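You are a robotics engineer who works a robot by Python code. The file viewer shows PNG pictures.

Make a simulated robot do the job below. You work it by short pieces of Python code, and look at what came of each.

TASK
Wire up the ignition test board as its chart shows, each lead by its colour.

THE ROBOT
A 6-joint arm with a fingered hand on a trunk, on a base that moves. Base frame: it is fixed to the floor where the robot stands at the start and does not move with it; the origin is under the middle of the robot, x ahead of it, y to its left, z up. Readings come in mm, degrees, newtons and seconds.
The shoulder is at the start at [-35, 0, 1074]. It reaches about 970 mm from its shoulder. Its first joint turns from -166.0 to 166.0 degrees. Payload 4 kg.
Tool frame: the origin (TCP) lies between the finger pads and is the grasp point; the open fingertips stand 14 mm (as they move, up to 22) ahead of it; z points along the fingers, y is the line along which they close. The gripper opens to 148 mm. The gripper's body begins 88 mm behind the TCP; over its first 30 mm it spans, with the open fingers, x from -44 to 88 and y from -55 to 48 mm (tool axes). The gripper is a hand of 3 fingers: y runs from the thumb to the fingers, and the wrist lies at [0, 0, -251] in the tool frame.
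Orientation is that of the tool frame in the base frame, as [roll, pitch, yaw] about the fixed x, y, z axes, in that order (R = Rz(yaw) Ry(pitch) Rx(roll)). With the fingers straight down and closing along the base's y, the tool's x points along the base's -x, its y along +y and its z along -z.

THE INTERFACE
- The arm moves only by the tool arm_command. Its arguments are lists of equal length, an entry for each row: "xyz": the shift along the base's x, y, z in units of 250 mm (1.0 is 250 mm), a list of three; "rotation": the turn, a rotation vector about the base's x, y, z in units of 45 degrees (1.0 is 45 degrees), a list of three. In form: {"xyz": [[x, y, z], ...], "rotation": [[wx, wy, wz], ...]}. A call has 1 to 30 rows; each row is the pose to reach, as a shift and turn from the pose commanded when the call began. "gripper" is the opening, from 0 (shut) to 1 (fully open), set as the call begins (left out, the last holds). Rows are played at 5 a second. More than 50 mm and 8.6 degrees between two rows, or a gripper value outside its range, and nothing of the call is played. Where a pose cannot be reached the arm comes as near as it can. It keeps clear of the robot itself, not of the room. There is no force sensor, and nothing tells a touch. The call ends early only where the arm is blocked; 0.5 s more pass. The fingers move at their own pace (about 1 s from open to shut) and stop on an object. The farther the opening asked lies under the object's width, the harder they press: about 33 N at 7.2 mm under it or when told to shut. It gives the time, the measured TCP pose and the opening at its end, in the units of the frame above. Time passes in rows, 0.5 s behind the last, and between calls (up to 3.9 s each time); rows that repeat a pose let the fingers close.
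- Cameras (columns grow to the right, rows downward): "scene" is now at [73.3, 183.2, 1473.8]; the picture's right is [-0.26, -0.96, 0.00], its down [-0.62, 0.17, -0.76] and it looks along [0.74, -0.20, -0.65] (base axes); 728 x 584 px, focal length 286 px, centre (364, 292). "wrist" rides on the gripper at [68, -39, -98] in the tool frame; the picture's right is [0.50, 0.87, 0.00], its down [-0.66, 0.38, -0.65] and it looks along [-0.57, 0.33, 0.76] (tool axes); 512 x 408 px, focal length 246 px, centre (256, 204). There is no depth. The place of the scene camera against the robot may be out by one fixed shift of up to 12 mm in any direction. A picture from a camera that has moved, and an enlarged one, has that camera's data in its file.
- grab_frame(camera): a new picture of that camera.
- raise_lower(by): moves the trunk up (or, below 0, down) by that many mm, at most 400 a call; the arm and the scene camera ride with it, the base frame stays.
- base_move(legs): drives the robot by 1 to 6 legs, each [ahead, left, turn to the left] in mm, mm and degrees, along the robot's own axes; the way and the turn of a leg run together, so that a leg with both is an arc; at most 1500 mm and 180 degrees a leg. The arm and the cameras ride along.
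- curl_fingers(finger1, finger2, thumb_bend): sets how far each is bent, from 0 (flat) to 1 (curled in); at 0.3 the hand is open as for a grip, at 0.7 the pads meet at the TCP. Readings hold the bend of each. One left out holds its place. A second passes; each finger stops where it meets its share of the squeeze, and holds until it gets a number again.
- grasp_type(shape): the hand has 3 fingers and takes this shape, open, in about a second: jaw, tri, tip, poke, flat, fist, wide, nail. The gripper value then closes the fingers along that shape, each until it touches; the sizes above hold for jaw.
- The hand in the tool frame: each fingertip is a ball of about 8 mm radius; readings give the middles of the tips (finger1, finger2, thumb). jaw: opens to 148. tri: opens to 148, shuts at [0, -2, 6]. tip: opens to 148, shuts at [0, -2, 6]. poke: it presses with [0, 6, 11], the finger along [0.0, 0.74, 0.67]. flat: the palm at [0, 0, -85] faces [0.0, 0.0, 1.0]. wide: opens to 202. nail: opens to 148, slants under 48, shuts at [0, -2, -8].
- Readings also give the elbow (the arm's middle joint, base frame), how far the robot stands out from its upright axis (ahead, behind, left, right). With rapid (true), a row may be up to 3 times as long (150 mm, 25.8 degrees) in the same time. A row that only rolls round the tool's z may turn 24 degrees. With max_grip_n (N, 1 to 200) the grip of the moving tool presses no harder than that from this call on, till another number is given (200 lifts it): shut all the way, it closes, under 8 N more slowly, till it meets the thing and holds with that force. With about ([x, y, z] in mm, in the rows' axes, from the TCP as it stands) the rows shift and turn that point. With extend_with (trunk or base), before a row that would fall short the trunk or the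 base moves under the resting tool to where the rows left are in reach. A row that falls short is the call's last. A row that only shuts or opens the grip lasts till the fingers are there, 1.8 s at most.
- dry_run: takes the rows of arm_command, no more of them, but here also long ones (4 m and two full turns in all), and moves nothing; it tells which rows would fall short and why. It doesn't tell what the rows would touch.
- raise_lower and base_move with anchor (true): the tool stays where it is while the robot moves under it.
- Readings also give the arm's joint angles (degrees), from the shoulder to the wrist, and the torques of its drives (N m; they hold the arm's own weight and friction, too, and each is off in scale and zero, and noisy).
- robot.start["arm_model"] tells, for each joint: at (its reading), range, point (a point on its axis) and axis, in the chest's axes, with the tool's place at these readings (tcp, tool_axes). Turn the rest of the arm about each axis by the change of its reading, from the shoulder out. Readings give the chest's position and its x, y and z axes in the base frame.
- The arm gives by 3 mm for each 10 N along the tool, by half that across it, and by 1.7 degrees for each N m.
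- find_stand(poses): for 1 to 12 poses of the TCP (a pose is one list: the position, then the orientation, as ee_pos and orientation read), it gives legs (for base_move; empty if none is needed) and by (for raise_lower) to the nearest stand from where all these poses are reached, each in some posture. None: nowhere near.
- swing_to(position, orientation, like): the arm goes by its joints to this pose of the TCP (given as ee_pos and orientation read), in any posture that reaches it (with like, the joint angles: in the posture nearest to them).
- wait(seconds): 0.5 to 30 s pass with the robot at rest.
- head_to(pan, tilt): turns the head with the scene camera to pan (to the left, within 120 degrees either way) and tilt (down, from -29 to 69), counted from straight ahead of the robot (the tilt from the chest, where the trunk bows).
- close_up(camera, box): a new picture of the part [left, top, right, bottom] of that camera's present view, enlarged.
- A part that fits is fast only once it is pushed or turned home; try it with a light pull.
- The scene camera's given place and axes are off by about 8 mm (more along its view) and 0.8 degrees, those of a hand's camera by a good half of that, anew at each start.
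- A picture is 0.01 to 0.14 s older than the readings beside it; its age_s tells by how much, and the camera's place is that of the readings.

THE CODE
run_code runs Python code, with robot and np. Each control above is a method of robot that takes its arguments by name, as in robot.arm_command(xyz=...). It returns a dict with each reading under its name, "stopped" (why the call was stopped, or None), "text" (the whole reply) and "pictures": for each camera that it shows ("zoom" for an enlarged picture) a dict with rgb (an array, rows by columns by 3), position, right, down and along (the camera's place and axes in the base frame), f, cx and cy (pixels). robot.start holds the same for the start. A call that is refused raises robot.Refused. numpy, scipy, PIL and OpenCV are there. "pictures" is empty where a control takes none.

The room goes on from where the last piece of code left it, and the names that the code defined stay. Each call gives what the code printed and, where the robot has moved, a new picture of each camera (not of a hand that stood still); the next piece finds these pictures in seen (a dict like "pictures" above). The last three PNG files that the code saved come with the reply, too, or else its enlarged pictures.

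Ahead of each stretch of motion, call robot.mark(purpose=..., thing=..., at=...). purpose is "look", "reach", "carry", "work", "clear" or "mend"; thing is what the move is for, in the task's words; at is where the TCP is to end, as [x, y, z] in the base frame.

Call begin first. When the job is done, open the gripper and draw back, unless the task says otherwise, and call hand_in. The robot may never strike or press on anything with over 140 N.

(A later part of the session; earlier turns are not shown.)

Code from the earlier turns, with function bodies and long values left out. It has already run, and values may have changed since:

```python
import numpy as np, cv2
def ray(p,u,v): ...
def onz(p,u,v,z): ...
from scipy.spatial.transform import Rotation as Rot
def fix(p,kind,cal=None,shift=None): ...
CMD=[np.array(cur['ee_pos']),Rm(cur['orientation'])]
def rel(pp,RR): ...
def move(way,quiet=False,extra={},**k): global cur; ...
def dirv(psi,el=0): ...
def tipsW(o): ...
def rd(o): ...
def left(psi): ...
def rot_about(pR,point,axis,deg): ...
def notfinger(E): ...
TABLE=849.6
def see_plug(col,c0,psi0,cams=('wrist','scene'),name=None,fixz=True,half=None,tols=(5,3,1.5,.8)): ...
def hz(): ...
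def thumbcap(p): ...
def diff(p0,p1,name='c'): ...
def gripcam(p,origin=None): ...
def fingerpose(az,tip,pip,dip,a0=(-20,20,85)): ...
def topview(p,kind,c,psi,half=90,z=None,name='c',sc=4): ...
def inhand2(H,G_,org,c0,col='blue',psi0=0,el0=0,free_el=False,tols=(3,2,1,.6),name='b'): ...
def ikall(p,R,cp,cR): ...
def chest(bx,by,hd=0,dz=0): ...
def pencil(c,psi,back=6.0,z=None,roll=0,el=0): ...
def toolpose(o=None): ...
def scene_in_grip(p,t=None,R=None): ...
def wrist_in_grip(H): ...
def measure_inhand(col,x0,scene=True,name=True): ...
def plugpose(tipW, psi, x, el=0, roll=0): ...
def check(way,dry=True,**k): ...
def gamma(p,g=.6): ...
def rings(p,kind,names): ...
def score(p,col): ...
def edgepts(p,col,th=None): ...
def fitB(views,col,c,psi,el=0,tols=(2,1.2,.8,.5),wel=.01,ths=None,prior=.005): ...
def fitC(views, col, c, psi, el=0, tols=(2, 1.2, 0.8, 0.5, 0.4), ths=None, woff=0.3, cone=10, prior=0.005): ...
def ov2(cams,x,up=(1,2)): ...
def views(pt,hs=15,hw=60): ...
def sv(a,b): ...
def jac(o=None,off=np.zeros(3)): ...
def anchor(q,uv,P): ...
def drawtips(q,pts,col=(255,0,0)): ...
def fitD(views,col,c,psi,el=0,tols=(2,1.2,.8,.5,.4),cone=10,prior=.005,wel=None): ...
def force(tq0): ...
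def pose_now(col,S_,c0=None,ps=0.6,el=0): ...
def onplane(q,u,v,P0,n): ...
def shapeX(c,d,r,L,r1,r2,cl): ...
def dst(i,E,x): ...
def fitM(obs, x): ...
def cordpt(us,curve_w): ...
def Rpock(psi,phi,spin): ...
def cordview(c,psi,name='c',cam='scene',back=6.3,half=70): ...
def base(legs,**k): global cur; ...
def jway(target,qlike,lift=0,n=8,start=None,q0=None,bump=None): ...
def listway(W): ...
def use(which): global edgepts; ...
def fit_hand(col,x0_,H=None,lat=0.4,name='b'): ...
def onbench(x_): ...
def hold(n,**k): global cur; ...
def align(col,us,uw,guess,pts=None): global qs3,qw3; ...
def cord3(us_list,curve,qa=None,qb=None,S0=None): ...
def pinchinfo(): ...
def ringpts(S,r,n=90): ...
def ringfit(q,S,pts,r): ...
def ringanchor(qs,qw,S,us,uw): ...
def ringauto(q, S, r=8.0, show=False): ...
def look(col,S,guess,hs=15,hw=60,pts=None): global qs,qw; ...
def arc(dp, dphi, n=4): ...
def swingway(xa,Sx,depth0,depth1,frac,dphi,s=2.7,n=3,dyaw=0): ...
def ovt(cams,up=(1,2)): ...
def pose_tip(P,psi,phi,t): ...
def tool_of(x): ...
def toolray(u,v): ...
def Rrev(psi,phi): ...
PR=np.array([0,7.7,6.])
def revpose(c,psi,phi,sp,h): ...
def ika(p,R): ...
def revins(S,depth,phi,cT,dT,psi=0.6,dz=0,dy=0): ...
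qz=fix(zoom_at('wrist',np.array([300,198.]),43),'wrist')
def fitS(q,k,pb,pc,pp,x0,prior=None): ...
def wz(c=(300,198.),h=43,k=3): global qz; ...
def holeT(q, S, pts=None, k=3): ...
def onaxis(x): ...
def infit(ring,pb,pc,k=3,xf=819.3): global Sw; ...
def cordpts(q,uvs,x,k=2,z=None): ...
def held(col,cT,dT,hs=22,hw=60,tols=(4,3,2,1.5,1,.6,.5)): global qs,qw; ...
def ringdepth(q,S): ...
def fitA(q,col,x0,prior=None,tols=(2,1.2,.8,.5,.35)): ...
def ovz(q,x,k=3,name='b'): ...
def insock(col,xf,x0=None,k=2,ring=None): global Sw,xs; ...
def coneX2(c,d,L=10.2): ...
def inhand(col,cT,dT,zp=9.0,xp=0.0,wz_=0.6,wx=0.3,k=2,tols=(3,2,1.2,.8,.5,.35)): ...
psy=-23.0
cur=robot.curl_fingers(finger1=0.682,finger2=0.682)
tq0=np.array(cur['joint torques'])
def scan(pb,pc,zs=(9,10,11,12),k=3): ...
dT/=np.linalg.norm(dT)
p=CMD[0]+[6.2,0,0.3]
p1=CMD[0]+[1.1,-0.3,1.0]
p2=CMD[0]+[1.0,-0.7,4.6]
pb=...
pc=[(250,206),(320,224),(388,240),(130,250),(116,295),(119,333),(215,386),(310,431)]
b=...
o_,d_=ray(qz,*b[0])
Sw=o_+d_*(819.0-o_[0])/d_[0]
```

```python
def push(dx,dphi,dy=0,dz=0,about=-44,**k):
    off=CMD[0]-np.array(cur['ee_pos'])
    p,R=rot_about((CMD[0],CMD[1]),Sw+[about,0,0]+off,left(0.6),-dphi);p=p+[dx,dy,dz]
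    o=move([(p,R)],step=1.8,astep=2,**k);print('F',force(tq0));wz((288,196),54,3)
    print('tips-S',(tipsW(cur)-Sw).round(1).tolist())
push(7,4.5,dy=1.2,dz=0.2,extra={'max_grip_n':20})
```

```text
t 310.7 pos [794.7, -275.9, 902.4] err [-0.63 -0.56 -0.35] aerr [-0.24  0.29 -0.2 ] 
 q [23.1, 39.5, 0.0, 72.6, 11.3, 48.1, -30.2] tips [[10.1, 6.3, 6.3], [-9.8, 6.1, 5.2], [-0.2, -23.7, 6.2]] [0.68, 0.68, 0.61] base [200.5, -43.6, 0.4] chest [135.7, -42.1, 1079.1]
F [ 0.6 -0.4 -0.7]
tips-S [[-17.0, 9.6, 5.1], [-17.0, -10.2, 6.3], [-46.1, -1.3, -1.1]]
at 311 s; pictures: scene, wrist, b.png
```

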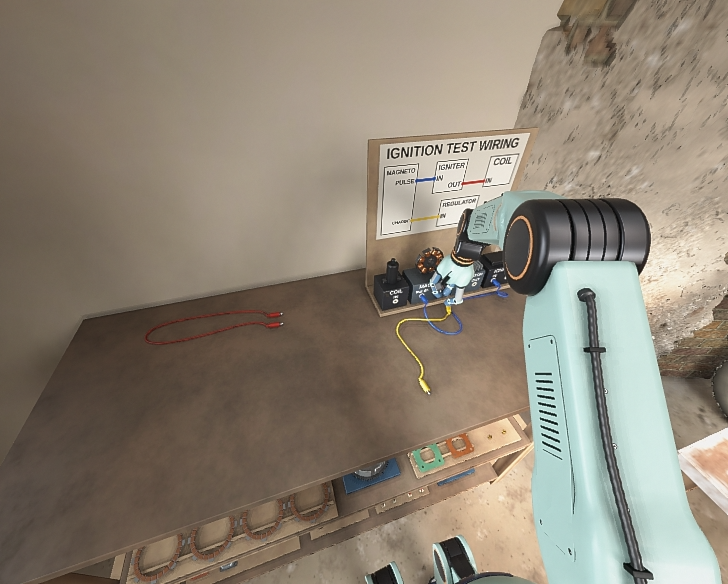

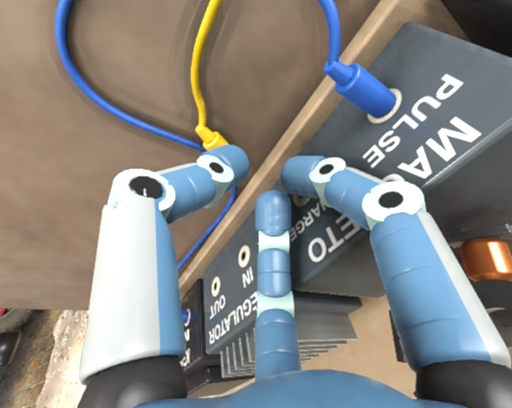

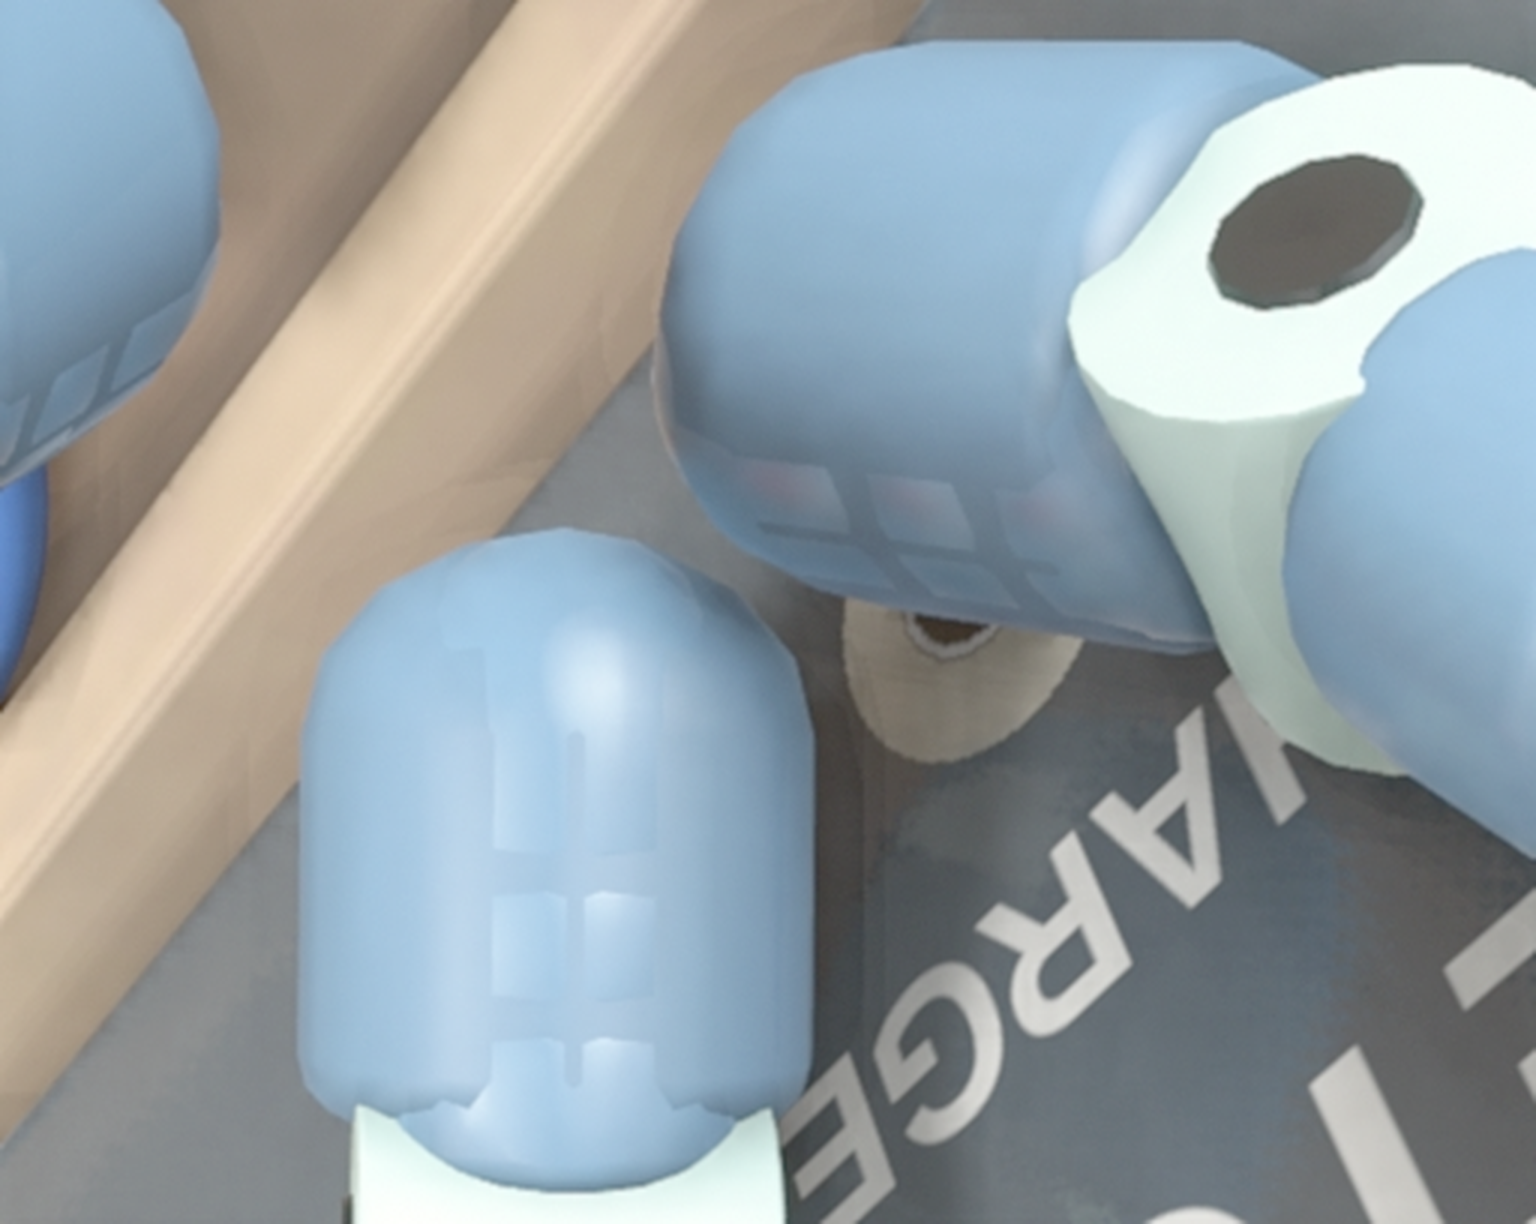

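```python
fw=fix(robot.grab_frame(camera='wrist')['pictures']['wrist'],'wrist');Pt=onz(fw,205,132,856);print(Pt)
c0=Pt+20*dirv(-15)
pg,Rg=revpose(c0,-12,3,-5,9.8)
robot.mark(purpose='mend',thing='first yellow plug: pick it up again',at=list(map(float,pg)))
w=[(CMD[0]+[-14,0,-1],Rrev(-3,10)),(pg+[-4,0,24],Rg)]
o=move(w,step=10,astep=5,extra={'gripper':0.15,'max_grip_n':14})
fw=robot.grab_frame(camera='wrist')['pictures']['wrist']
qs,qw=views(c0-10*dirv(psy),24,70);sv(qs,qw)
```

```text
[ 760.72 -280.97  856.  ]
t 312.1 pos [762.4, -284.5, 889.4] err [-0.92 -1.06  0.41] aerr [ 0.08 -0.12  0.1 ] 
 q [23.2, 41.7, 0.0, 69.9, 5.3, 56.6, -13.4] tips [[15.9, 8.8, 5.1], [-16.8, 10.1, 5.3], [-0.4, -19.2, 6.0]] [0.64, 0.64, 0.64] base [200.5, -43.6, 0.4] chest [135.6, -42.1, 1079.1]
at 312 s; pictures: scene, wrist, a.png, b.png
```

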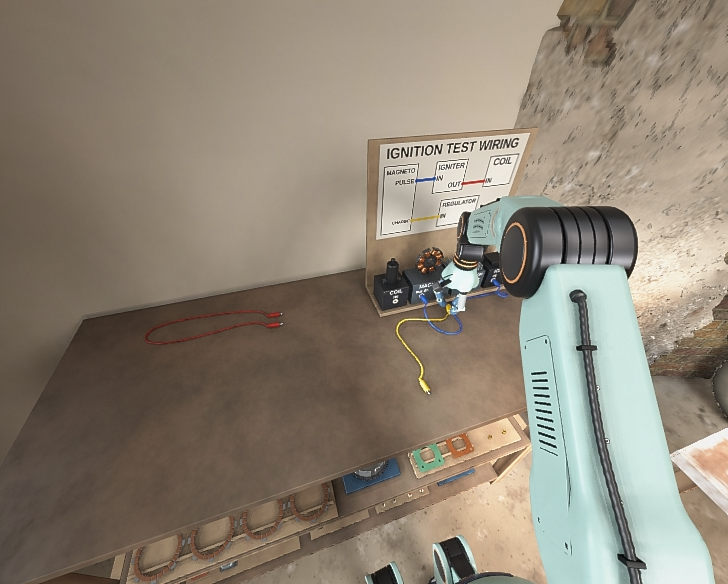

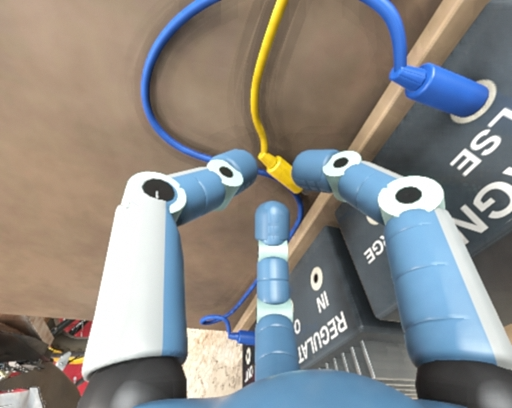

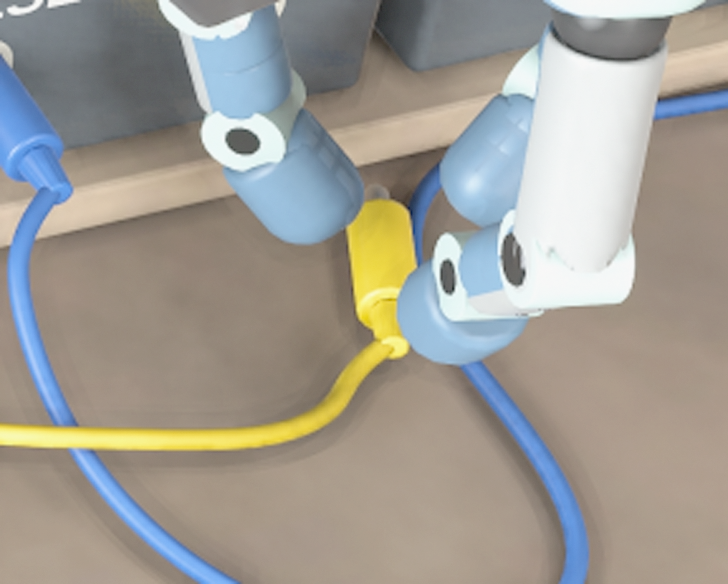

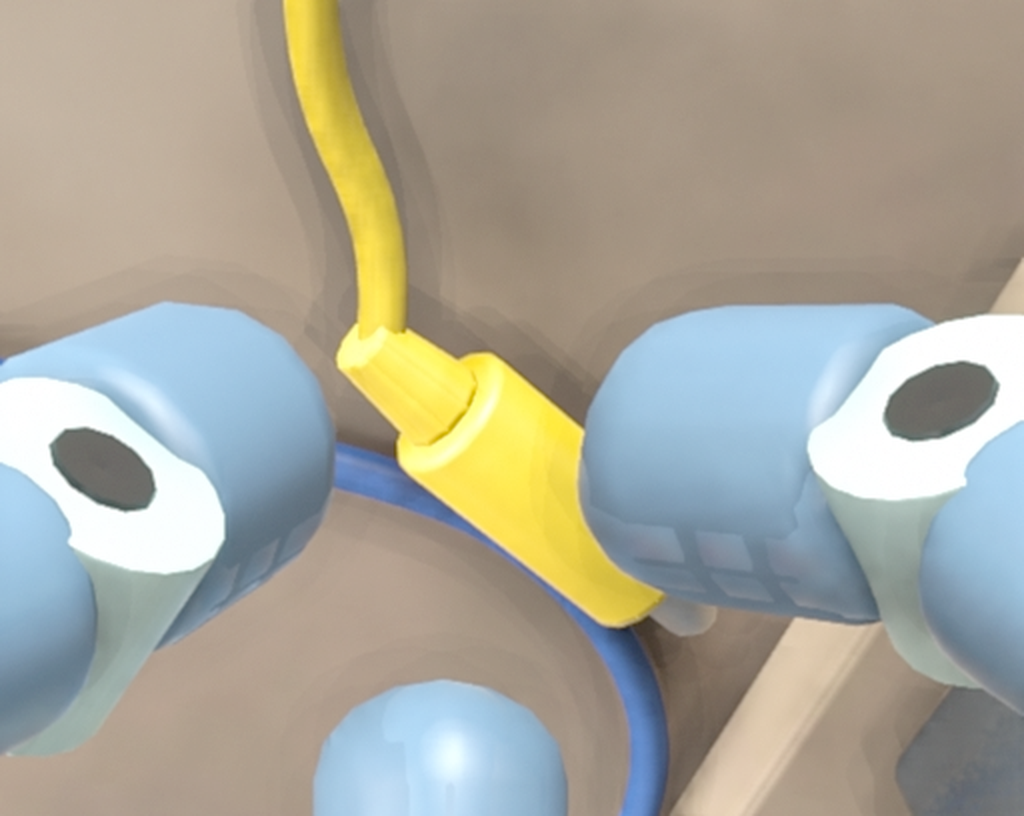

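```python
x,e,n=fitA(qw,'yellow',np.array([782,-289,856,-24,0.]),prior=lambda x:[(x[2]-856)*.7,(x[4]+1)*.15],tols=(4,3,2,1.2,.8,.5));print(x,e,n);tool_of(x);ov2([qs,qw],x)
for uv in [(340,468),(420,497),(500,548),(600,630)]:
    P=onz(qw,uv[0]/2,uv[1]/2,TABLE+2.3);v=P-x[:3];print('blue along',round(v@dirv(x[3]),1),'left',round(v@left(x[3]),1))
r=fitD([qw,qs],'yellow',x[:3],x[3],x[4],tols=(3,2,1.5,1,.6,.5),cone=10.2);print(r)
```

```text
[ 779.4  -288.31  860.08  -12.51   24.7 ] 0.202 256
plug in tool [-0.27 15.81 30.22] [-0.01  0.93 -0.37] tip above bench 20.04918942036818
blue along -17.6 left -10.7
blue along -9.5 left -9.9
blue along 0.3 left -11.1
blue along 14.6 left -14.5
(array([ 779.82, -290.27,  858.58,  -17.67,   26.75]), 0.22, [186, 199])
at 312 s; pictures: a.png, b.png
```

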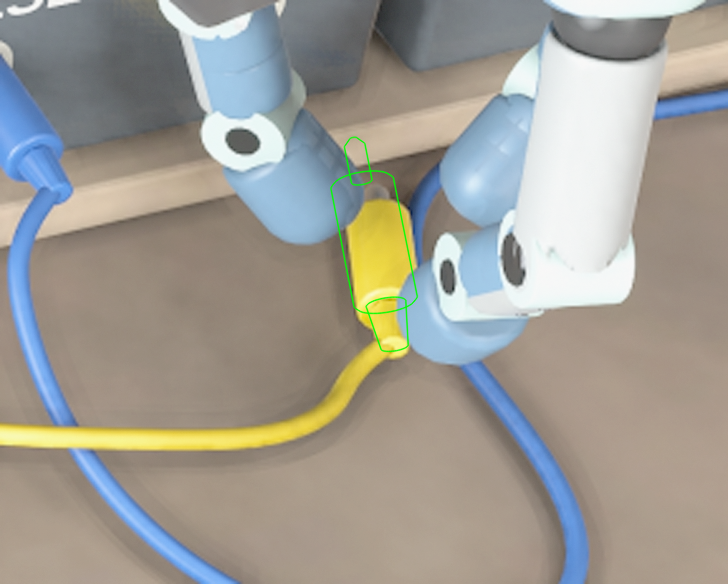

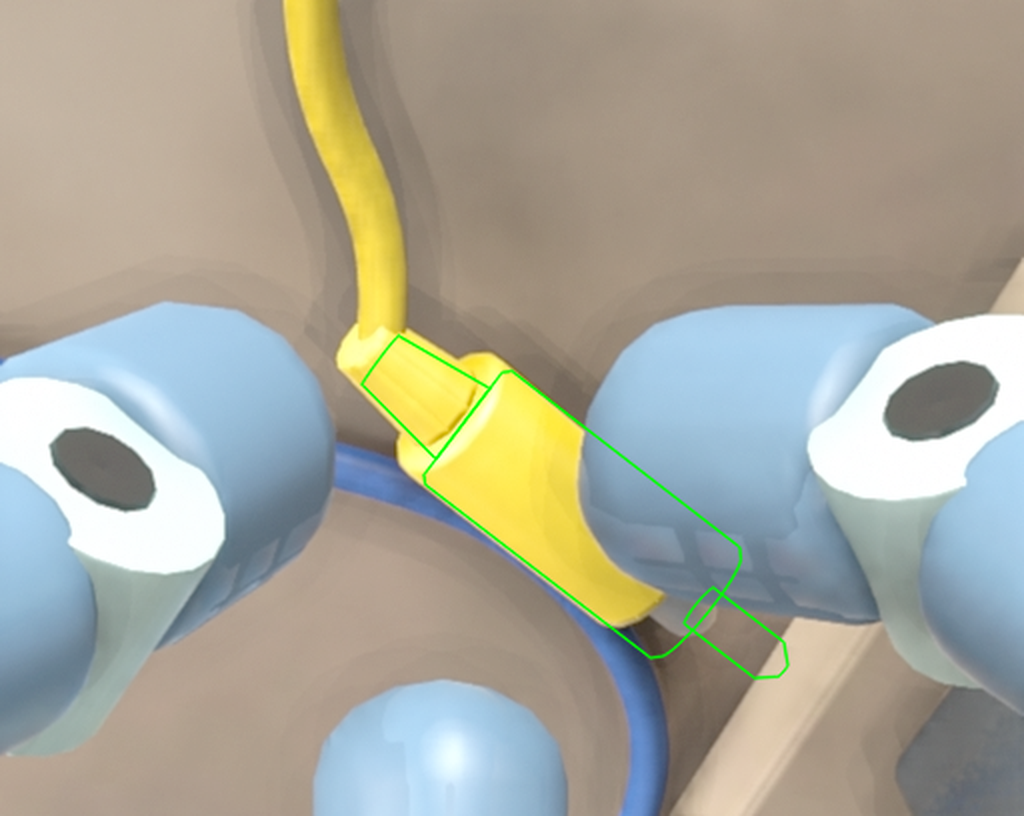

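```python
def flatfit(q,k,pb,pc,c0,ps):
    x,fu=fitS(q,k,pb,pc,[],np.r_[c0[:2],856,ps,-1],prior=lambda x:[(x[2]-856)*1.5,(x[4]+1)*.3]);print(x,np.sqrt((fu**2).mean()).round(2));tool_of(x);return x
x=flatfit(qw,2,[(462,360),(485,352),(530,385),(583,428),(399,437),(398,463),(450,508),(530,570),(600,624),(625,626),(645,617),(663,597)],[(410,332),(458,359),(345,338),(337,365),(370,402),(399,432)],np.array([779,-288]),-25)
ov2([qs,qw],x)
for uv in [(340,468),(420,497),(500,548),(600,630)]:
    P=onz(qw,uv[0]/2,uv[1]/2,TABLE+2.3);v=P-x[:3];print('blue along',round(v@dirv(x[3]),1),'left',round(v@left(x[3]),1))
```

```text
[ 777.21 -289.58  856.09  -24.98   -0.05] 0.19
plug in tool [-1.97 13.72 34.09] [-0.23  0.97  0.05] tip above bench 6.473378330425703
blue along -13.4 left -12.2
blue along -5.7 left -9.6
blue along 4.1 left -8.7
blue along 18.9 left -8.9
at 312 s; pictures: a.png, b.png
```

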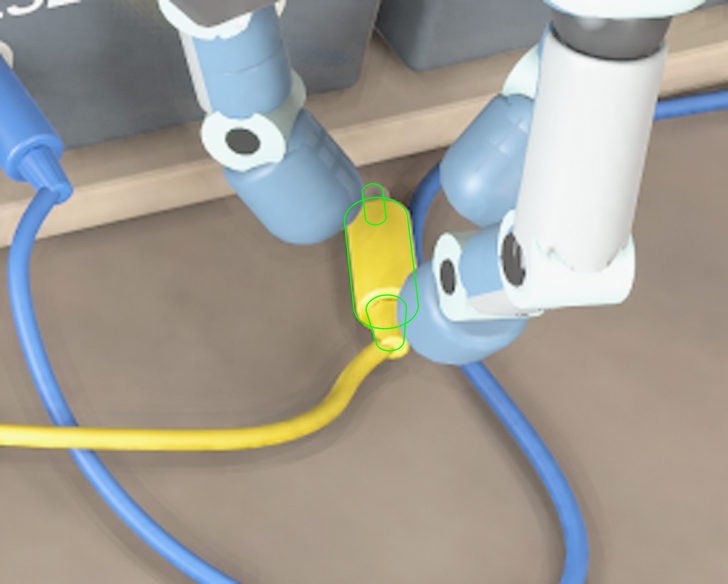

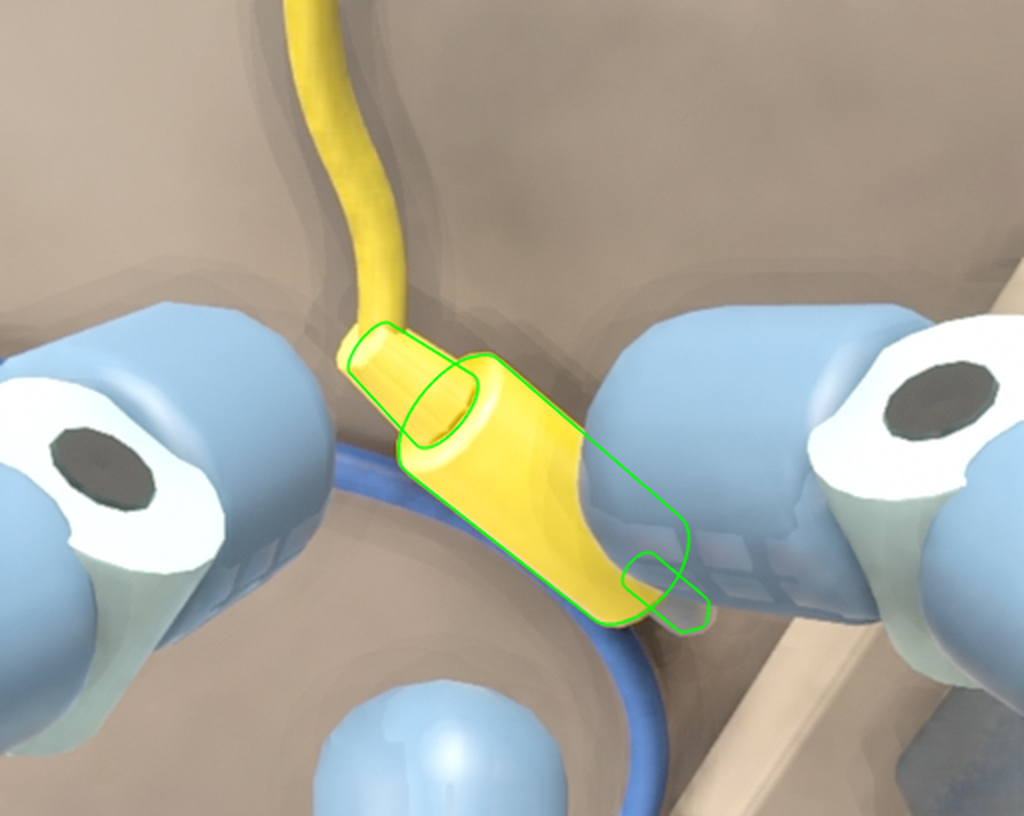

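```python
cy=x[:3].copy();psy=x[3]
cur=robot.curl_fingers(thumb_bend=0.612);rd(cur)
P1=np.r_[cy[:2],TABLE+11.6]-5.0*dirv(psy)-np.array([-0.6,-0.7,0.2]);R1=Rrev(psy+3,1.5)
o=move([(P1-R1@PR+[0,0,10],R1),(P1-R1@PR,R1)],step=7,astep=4);tq0=np.array(cur['joint torques']);print(tipsW(cur)[:,2]-TABLE)
cur=robot.curl_fingers(finger1=0.682,finger2=0.682);rd(cur);print(force(tq0))
P2=P1+[-14,19,0.8];R2=Rrev(-14,0)
o=move([(P1+[-2,4,1]-R1@PR,R1),(P2-R2@PR,R2)],step=5,astep=3);print(tipsW(cur)[:,2]-TABLE)
wz((285,192),62,2)
```

```text
313.0 [0.64, 0.64, 0.61] [[15.9, 8.8, 5.1], [-16.8, 10.1, 5.3], [0.5, -24.0, 6.4]]
t 314.5 pos [767.2, -284.0, 867.2] err [ 1.2  -0.17  0.4 ] aerr [ 0.02 -0.22  0.28] 
 q [22.8, 44.8, 0.0, 67.6, 4.6, 57.1, -2.9] tips [[15.9, 8.8, 5.1], [-16.8, 10.1, 5.3], [0.5, -24.0, 6.4]] [0.64, 0.64, 0.61] base [200.5, -43.6, 0.4] chest [135.6, -42.1, 1079.1]
[12.79 12.57 10.49]
315.7 [0.68, 0.67, 0.61] [[10.5, 5.0, 6.6], [-11.3, 4.2, 7.9], [0.5, -24.0, 6.4]]
[-0.9  0.1 -1.1]
t 317.2 pos [751.2, -267.2, 870.1] err [-0.61 -1.3   2.3 ] aerr [-0.27 -0.24  0.3 ] 
 q [21.8, 42.4, 0.0, 71.8, 4.3, 56.5, -9.7] tips [[8.6, 4.5, 5.6], [-9.7, 5.2, 5.9], [0.5, -24.0, 6.4]] [0.69, 0.68, 0.61] base [200.5, -43.6, 0.4] chest [135.5, -42.1, 1079.1]
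[14.89 14.66 13.97]
at 317 s; pictures: scene, wrist, b.png
```

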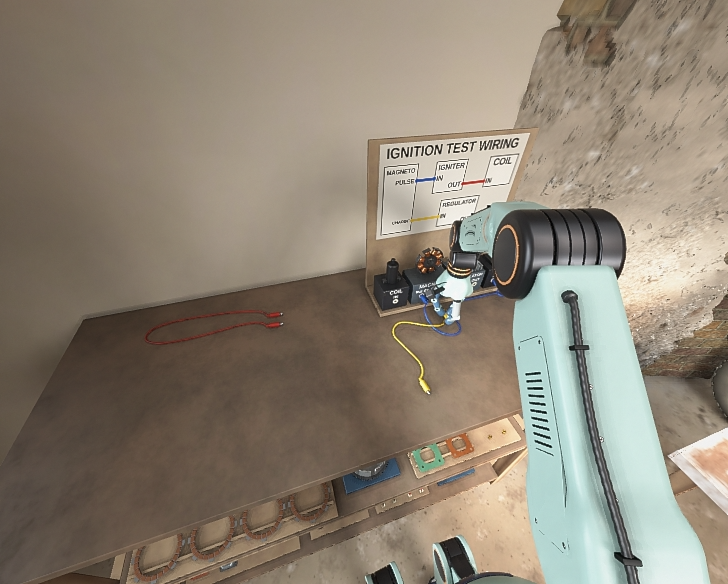

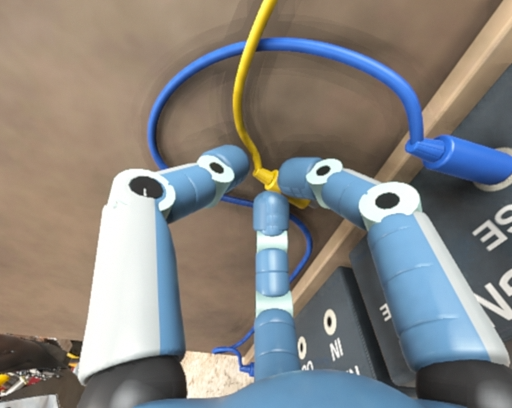

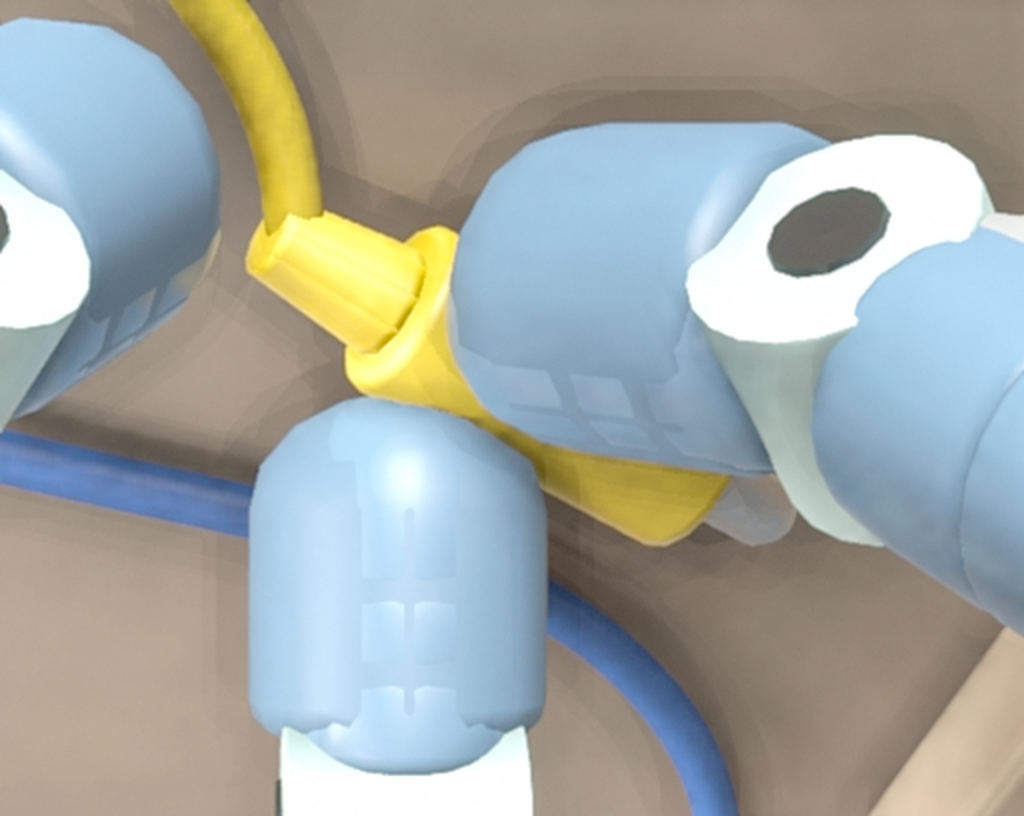

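```python
import linecache
print(PR, CMD, cur['joint angles'])
qs,qw=views(np.array([761,-271,856.]),hs=22,hw=70); sv(qs,qw)
print(tipsW(cur)-[0,0,TABLE])
```

```text
[0.  7.7 6. ] [array([ 751.81, -265.9 ,  867.8 ]), array([[ 0.24,  0.97, -0.  ],
       [ 0.97, -0.24, -0.  ],
       [-0.  , -0.  , -1.  ]])] [21.8, 42.4, 0.0, 71.8, 4.3, 56.5, -9.7]
[[ 757.63 -259.94   14.89]
 [ 753.98 -277.88   14.66]
 [ 728.03 -261.06   13.97]]
at 317 s; pictures: a.png, b.png
```

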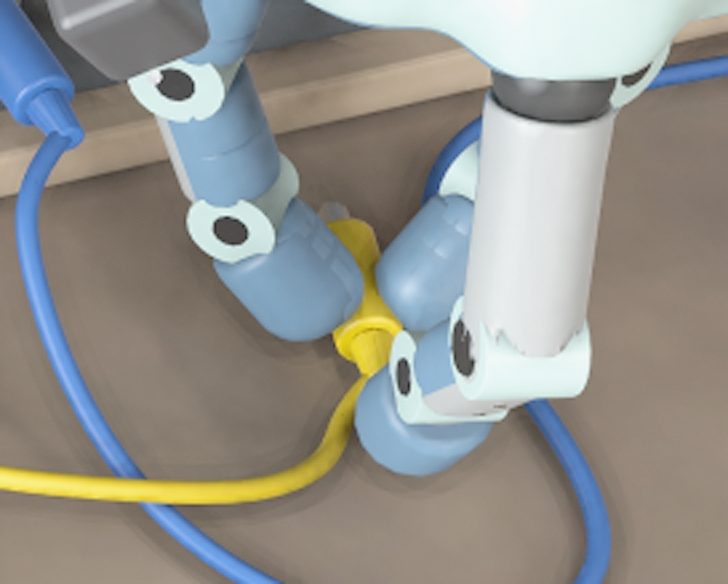

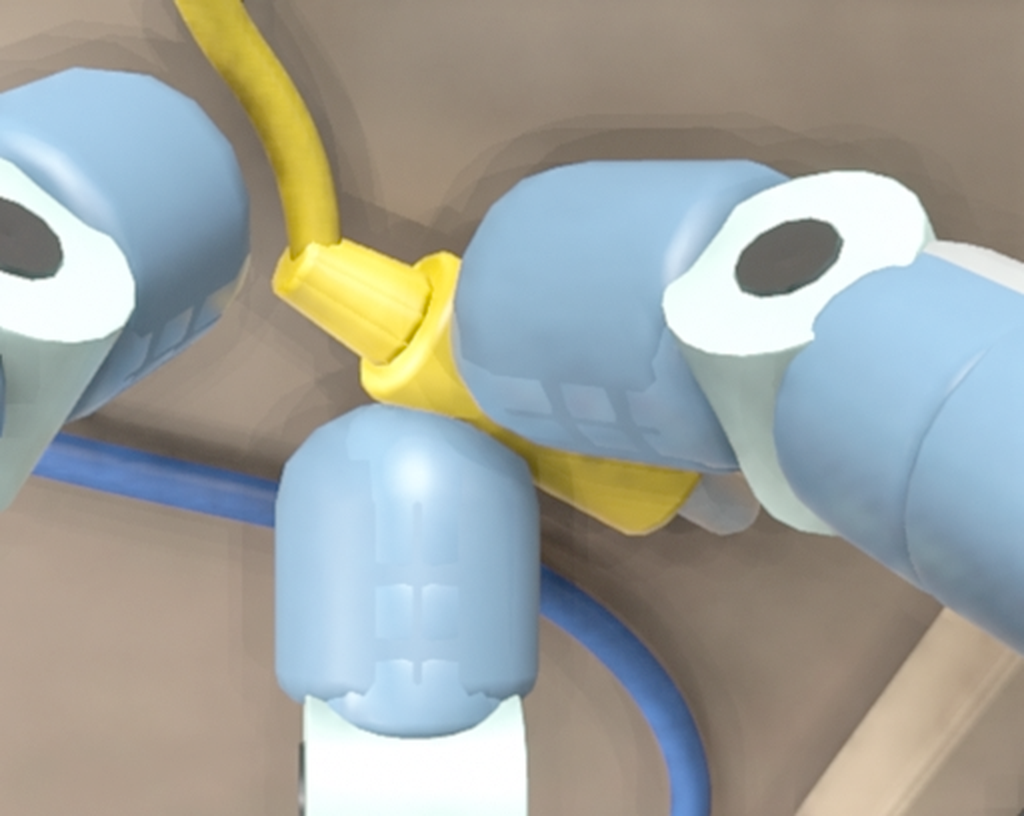

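```python
robot.mark(purpose='mend',thing='yellow plug',at=[751,-267,866])
cur=robot.curl_fingers(finger1=0.645,finger2=0.645);rd(cur)
qs,qw=views(np.array([761,-271,856.]),hs=22,hw=70); sv(qs,qw)
print(tipsW(cur)-[0,0,TABLE])
```

```text
318.0 [0.64, 0.64, 0.61] [[16.3, 9.9, 6.3], [-16.2, 8.9, 5.7], [0.5, -24.0, 6.4]]
[[ 766.67 -252.67   12.37]
 [ 757.89 -283.97   12.96]
 [ 729.97 -259.86   12.03]]
at 318 s; pictures: scene, wrist, a.png, b.png
```

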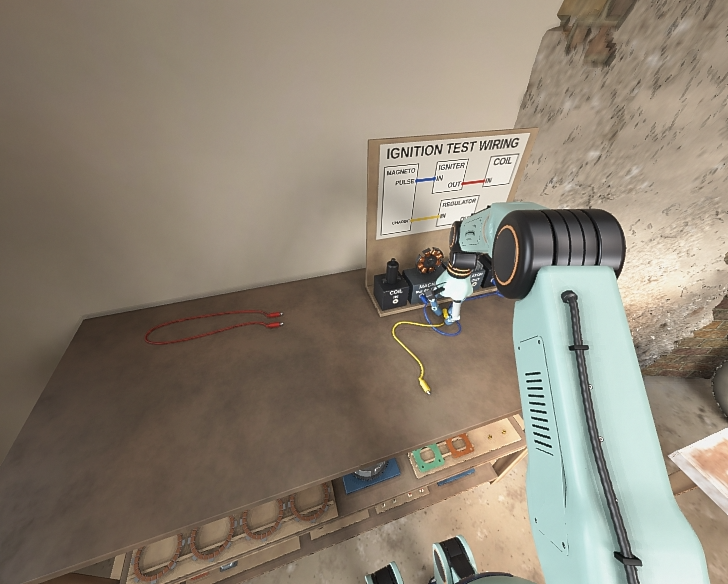

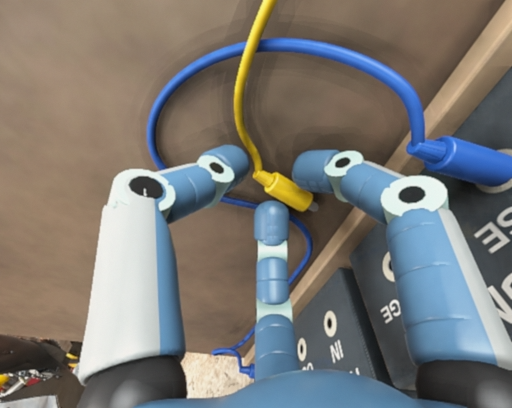

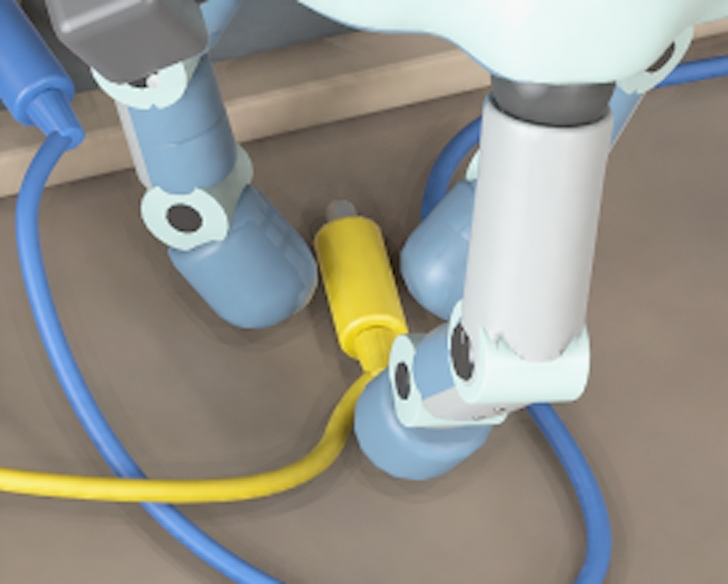

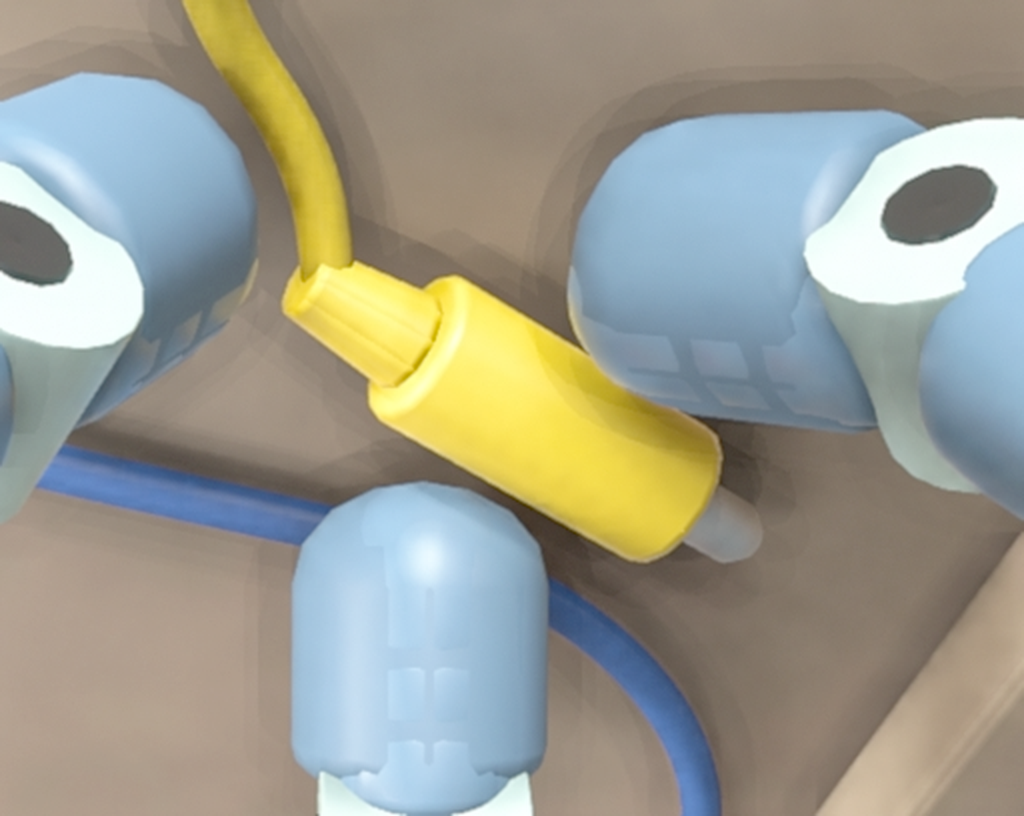

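```python
print(cur['ee_pos'],np.array(cur['ee_pos'])-CMD[0])
pb=[(371,400),(378,418),(430,448),(500,489),(570,529),(630,558),(650,560),(678,545),(705,510),(721,465),(716,436),(690,416),(560,338),(510,308),(462,280),(445,277)]
pc=[(284,300),(288,316),(330,349),(365,375),(360,264),(395,279),(415,287)]
x=flatfit(qw,2,pb,pc,[761,-271],-15)
r=fitD([qw],'yellow',x[:3],x[3],x[4]);print(r);tool_of(r[0])
```

```text
[753.1, -266.1, 868.2] [ 1.29 -0.2   0.4 ]
[ 764.11 -271.48  856.14  -18.03    0.1 ] 0.19
plug in tool [-2.58 11.89 12.15] [-0.07  1.    0.01] tip above bench 6.5788885779873
(array([ 762.78, -269.34,  858.98,  -20.1 ,   -3.17]), 0.09, [430])
plug in tool [-0.82 10.11  9.29] [-0.11  0.99  0.06] tip above bench 8.118954490031342
at 318 s; pictures: none, as the robot has not moved
```

```python
c=np.array([763.9,-271.2]);p,R=revpose(c,-17.5,0,-4.5,10.0);print(p)
tq0=np.array(cur['joint torques'])
robot.mark(purpose='reach',thing='yellow plug',at=p.round(0).tolist())
o=move([(p-[0.6,-0.2,0.5],R)],step=2,astep=2)
print('F',force(tq0));print(tipsW(cur)-[0,0,TABLE])
qs,qw=views(np.array([761,-271,856.]),hs=22,hw=70); sv(qs,qw)
```

```text
[ 752.26 -267.53  865.6 ]
t 318.8 pos [751.2, -268.4, 866.2] err [-0.46 -1.07  1.1 ] aerr [-0.06 -0.19  0.1 ] 
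 q [21.9, 42.8, 0.0, 71.8, 4.3, 56.3, -6.3] tips [[16.3, 9.9, 6.3], [-16.1, 10.5, 6.1], [0.5, -24.0, 6.4]] [0.64, 0.64, 0.61] base [200.5, -43.6, 0.4] chest [135.6, -42.1, 1079.1]
F [-0.3  0.5 -0.4]
[[ 765.54 -255.81   10.33]
 [ 756.43 -286.91   10.54]
 [ 728.47 -260.75   10.12]]
at 319 s; pictures: scene, wrist, a.png, b.png
```

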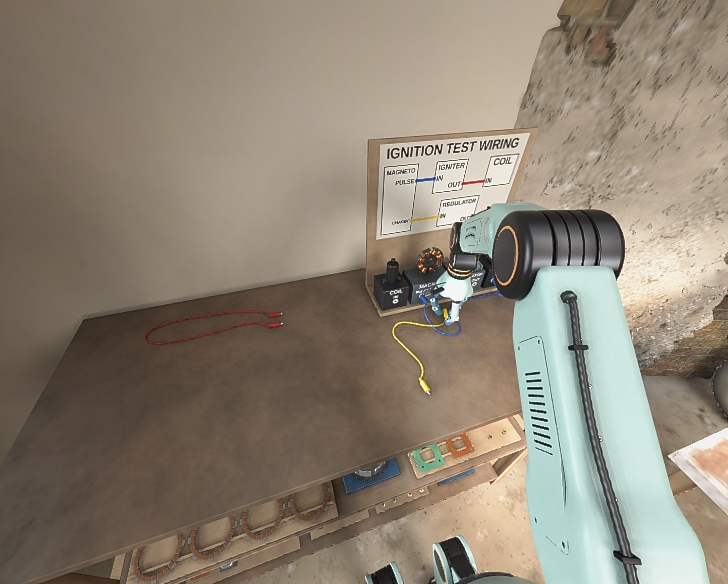

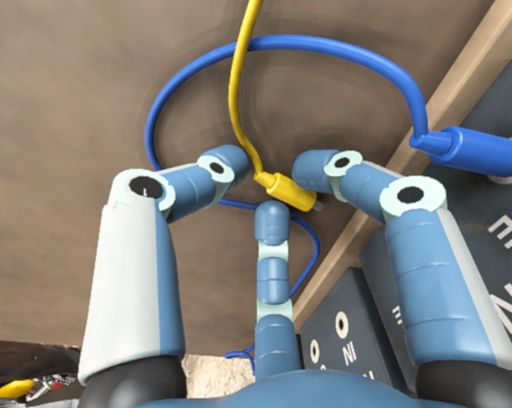

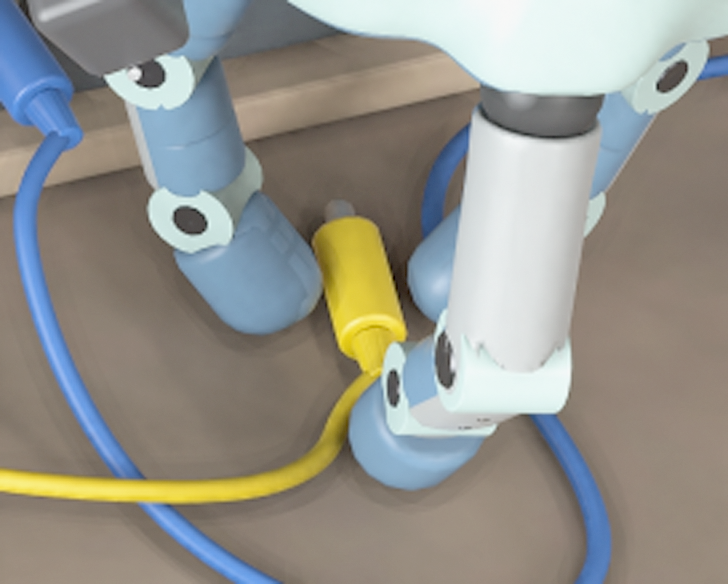

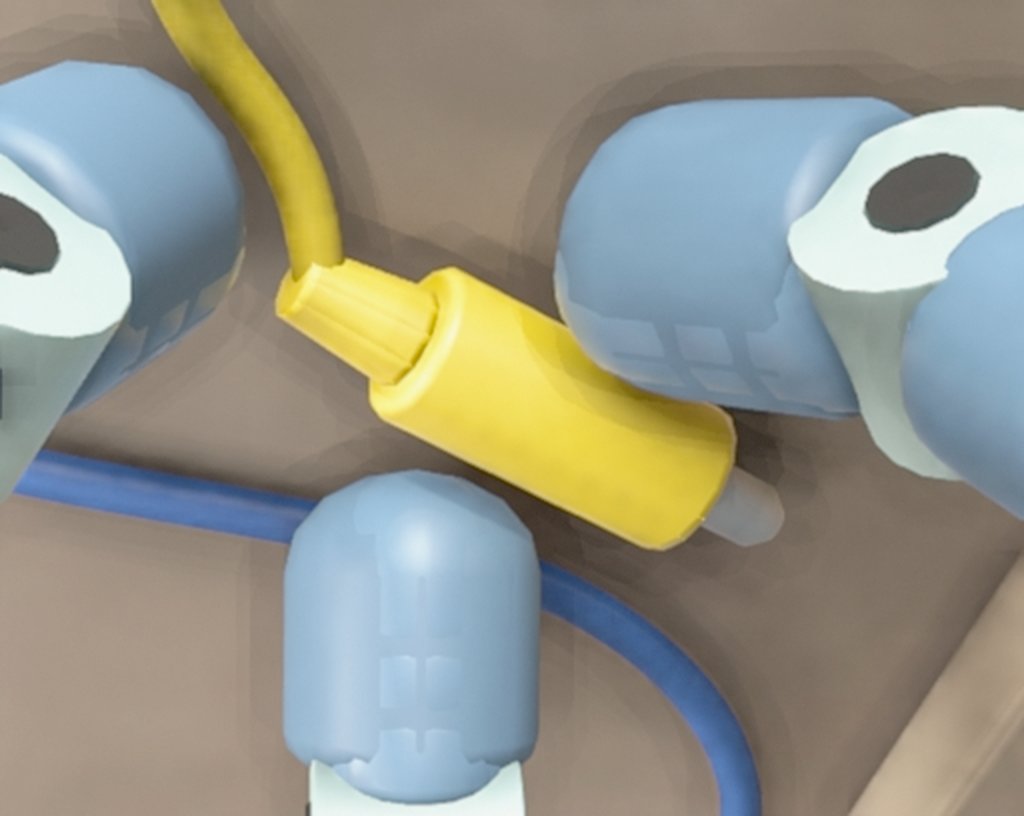

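```python
robot.mark(purpose='reach',thing='yellow plug',at=[751,-268,866])
cur=robot.curl_fingers(finger1=0.68,finger2=0.68);rd(cur)
print(cur['ee_pos'],'F',force(tq0));print(tipsW(cur)-[0,0,TABLE])
qs,qw=views(np.array([761,-271,856.]),hs=22,hw=70); sv(qs,qw)
```

```text
320.1 [0.68, 0.67, 0.61] [[10.9, 5.1, 6.0], [-11.8, 5.5, 7.3], [0.5, -24.0, 6.4]]
[752.3, -267.9, 867.0] F [-0.2  0.4 -3.5]
[[ 760.46 -259.03   11.43]
 [ 754.06 -280.82   10.13]
 [ 729.58 -260.26   10.87]]
at 320 s; pictures: scene, wrist, a.png, b.png
```

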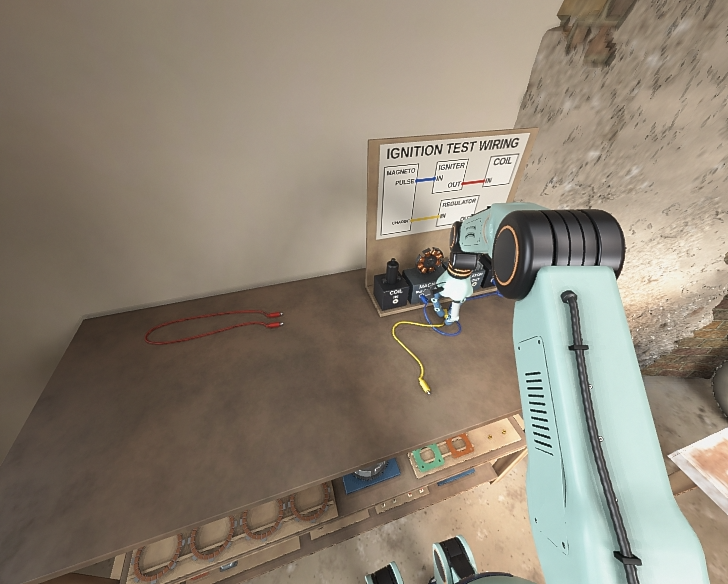

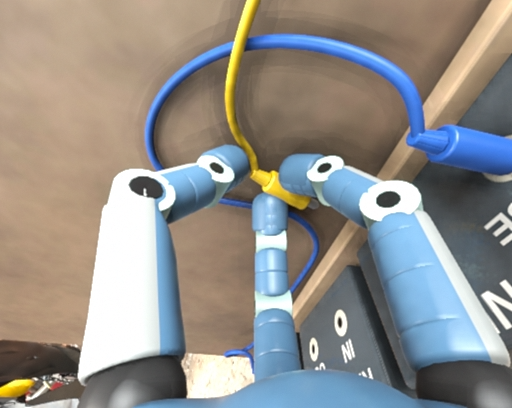

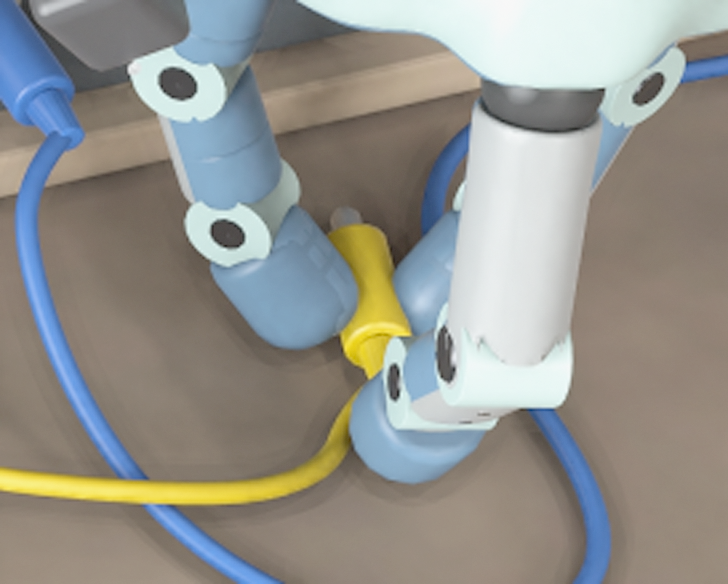

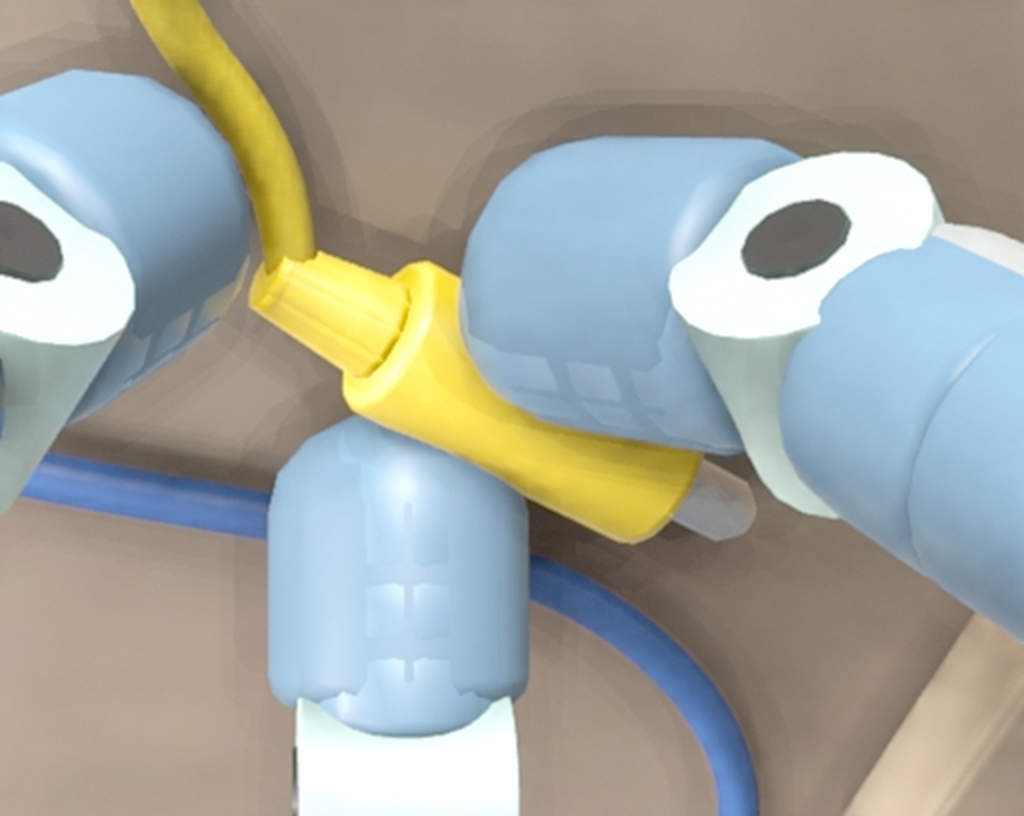

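```python
p0=CMD[0].copy();R=CMD[1].copy()
robot.mark(purpose='carry',thing='yellow plug',at=[751,-268,886])
x,r=rel(np.array([p0+[0,0,h] for h in (1.5,3,5,8,13,20)]),Rot.from_matrix([R]*6))
cur=robot.arm_command(xyz=x,rotation=r);CMD[0]=p0+[0,0,20];rd(cur)
print(cur['ee_pos'],'F',force(tq0));print(tipsW(cur)-[0,0,TABLE])
t,Rt=toolpose()
qs,qw=views(t+Rt@[0,8,9],hs=22,hw=60); sv(qs,qw)
```

```text
321.7 [0.68, 0.67, 0.61] [[10.9, 5.1, 6.0], [-11.8, 5.5, 7.3], [0.5, -24.0, 6.4]]
[750.5, -267.7, 886.9] F [ 0.1  0.1 -1.1]
[[ 758.66 -258.83   31.33]
 [ 752.26 -280.62   30.03]
 [ 727.78 -260.06   30.77]]
at 322 s; pictures: scene, wrist, a.png, b.png
```

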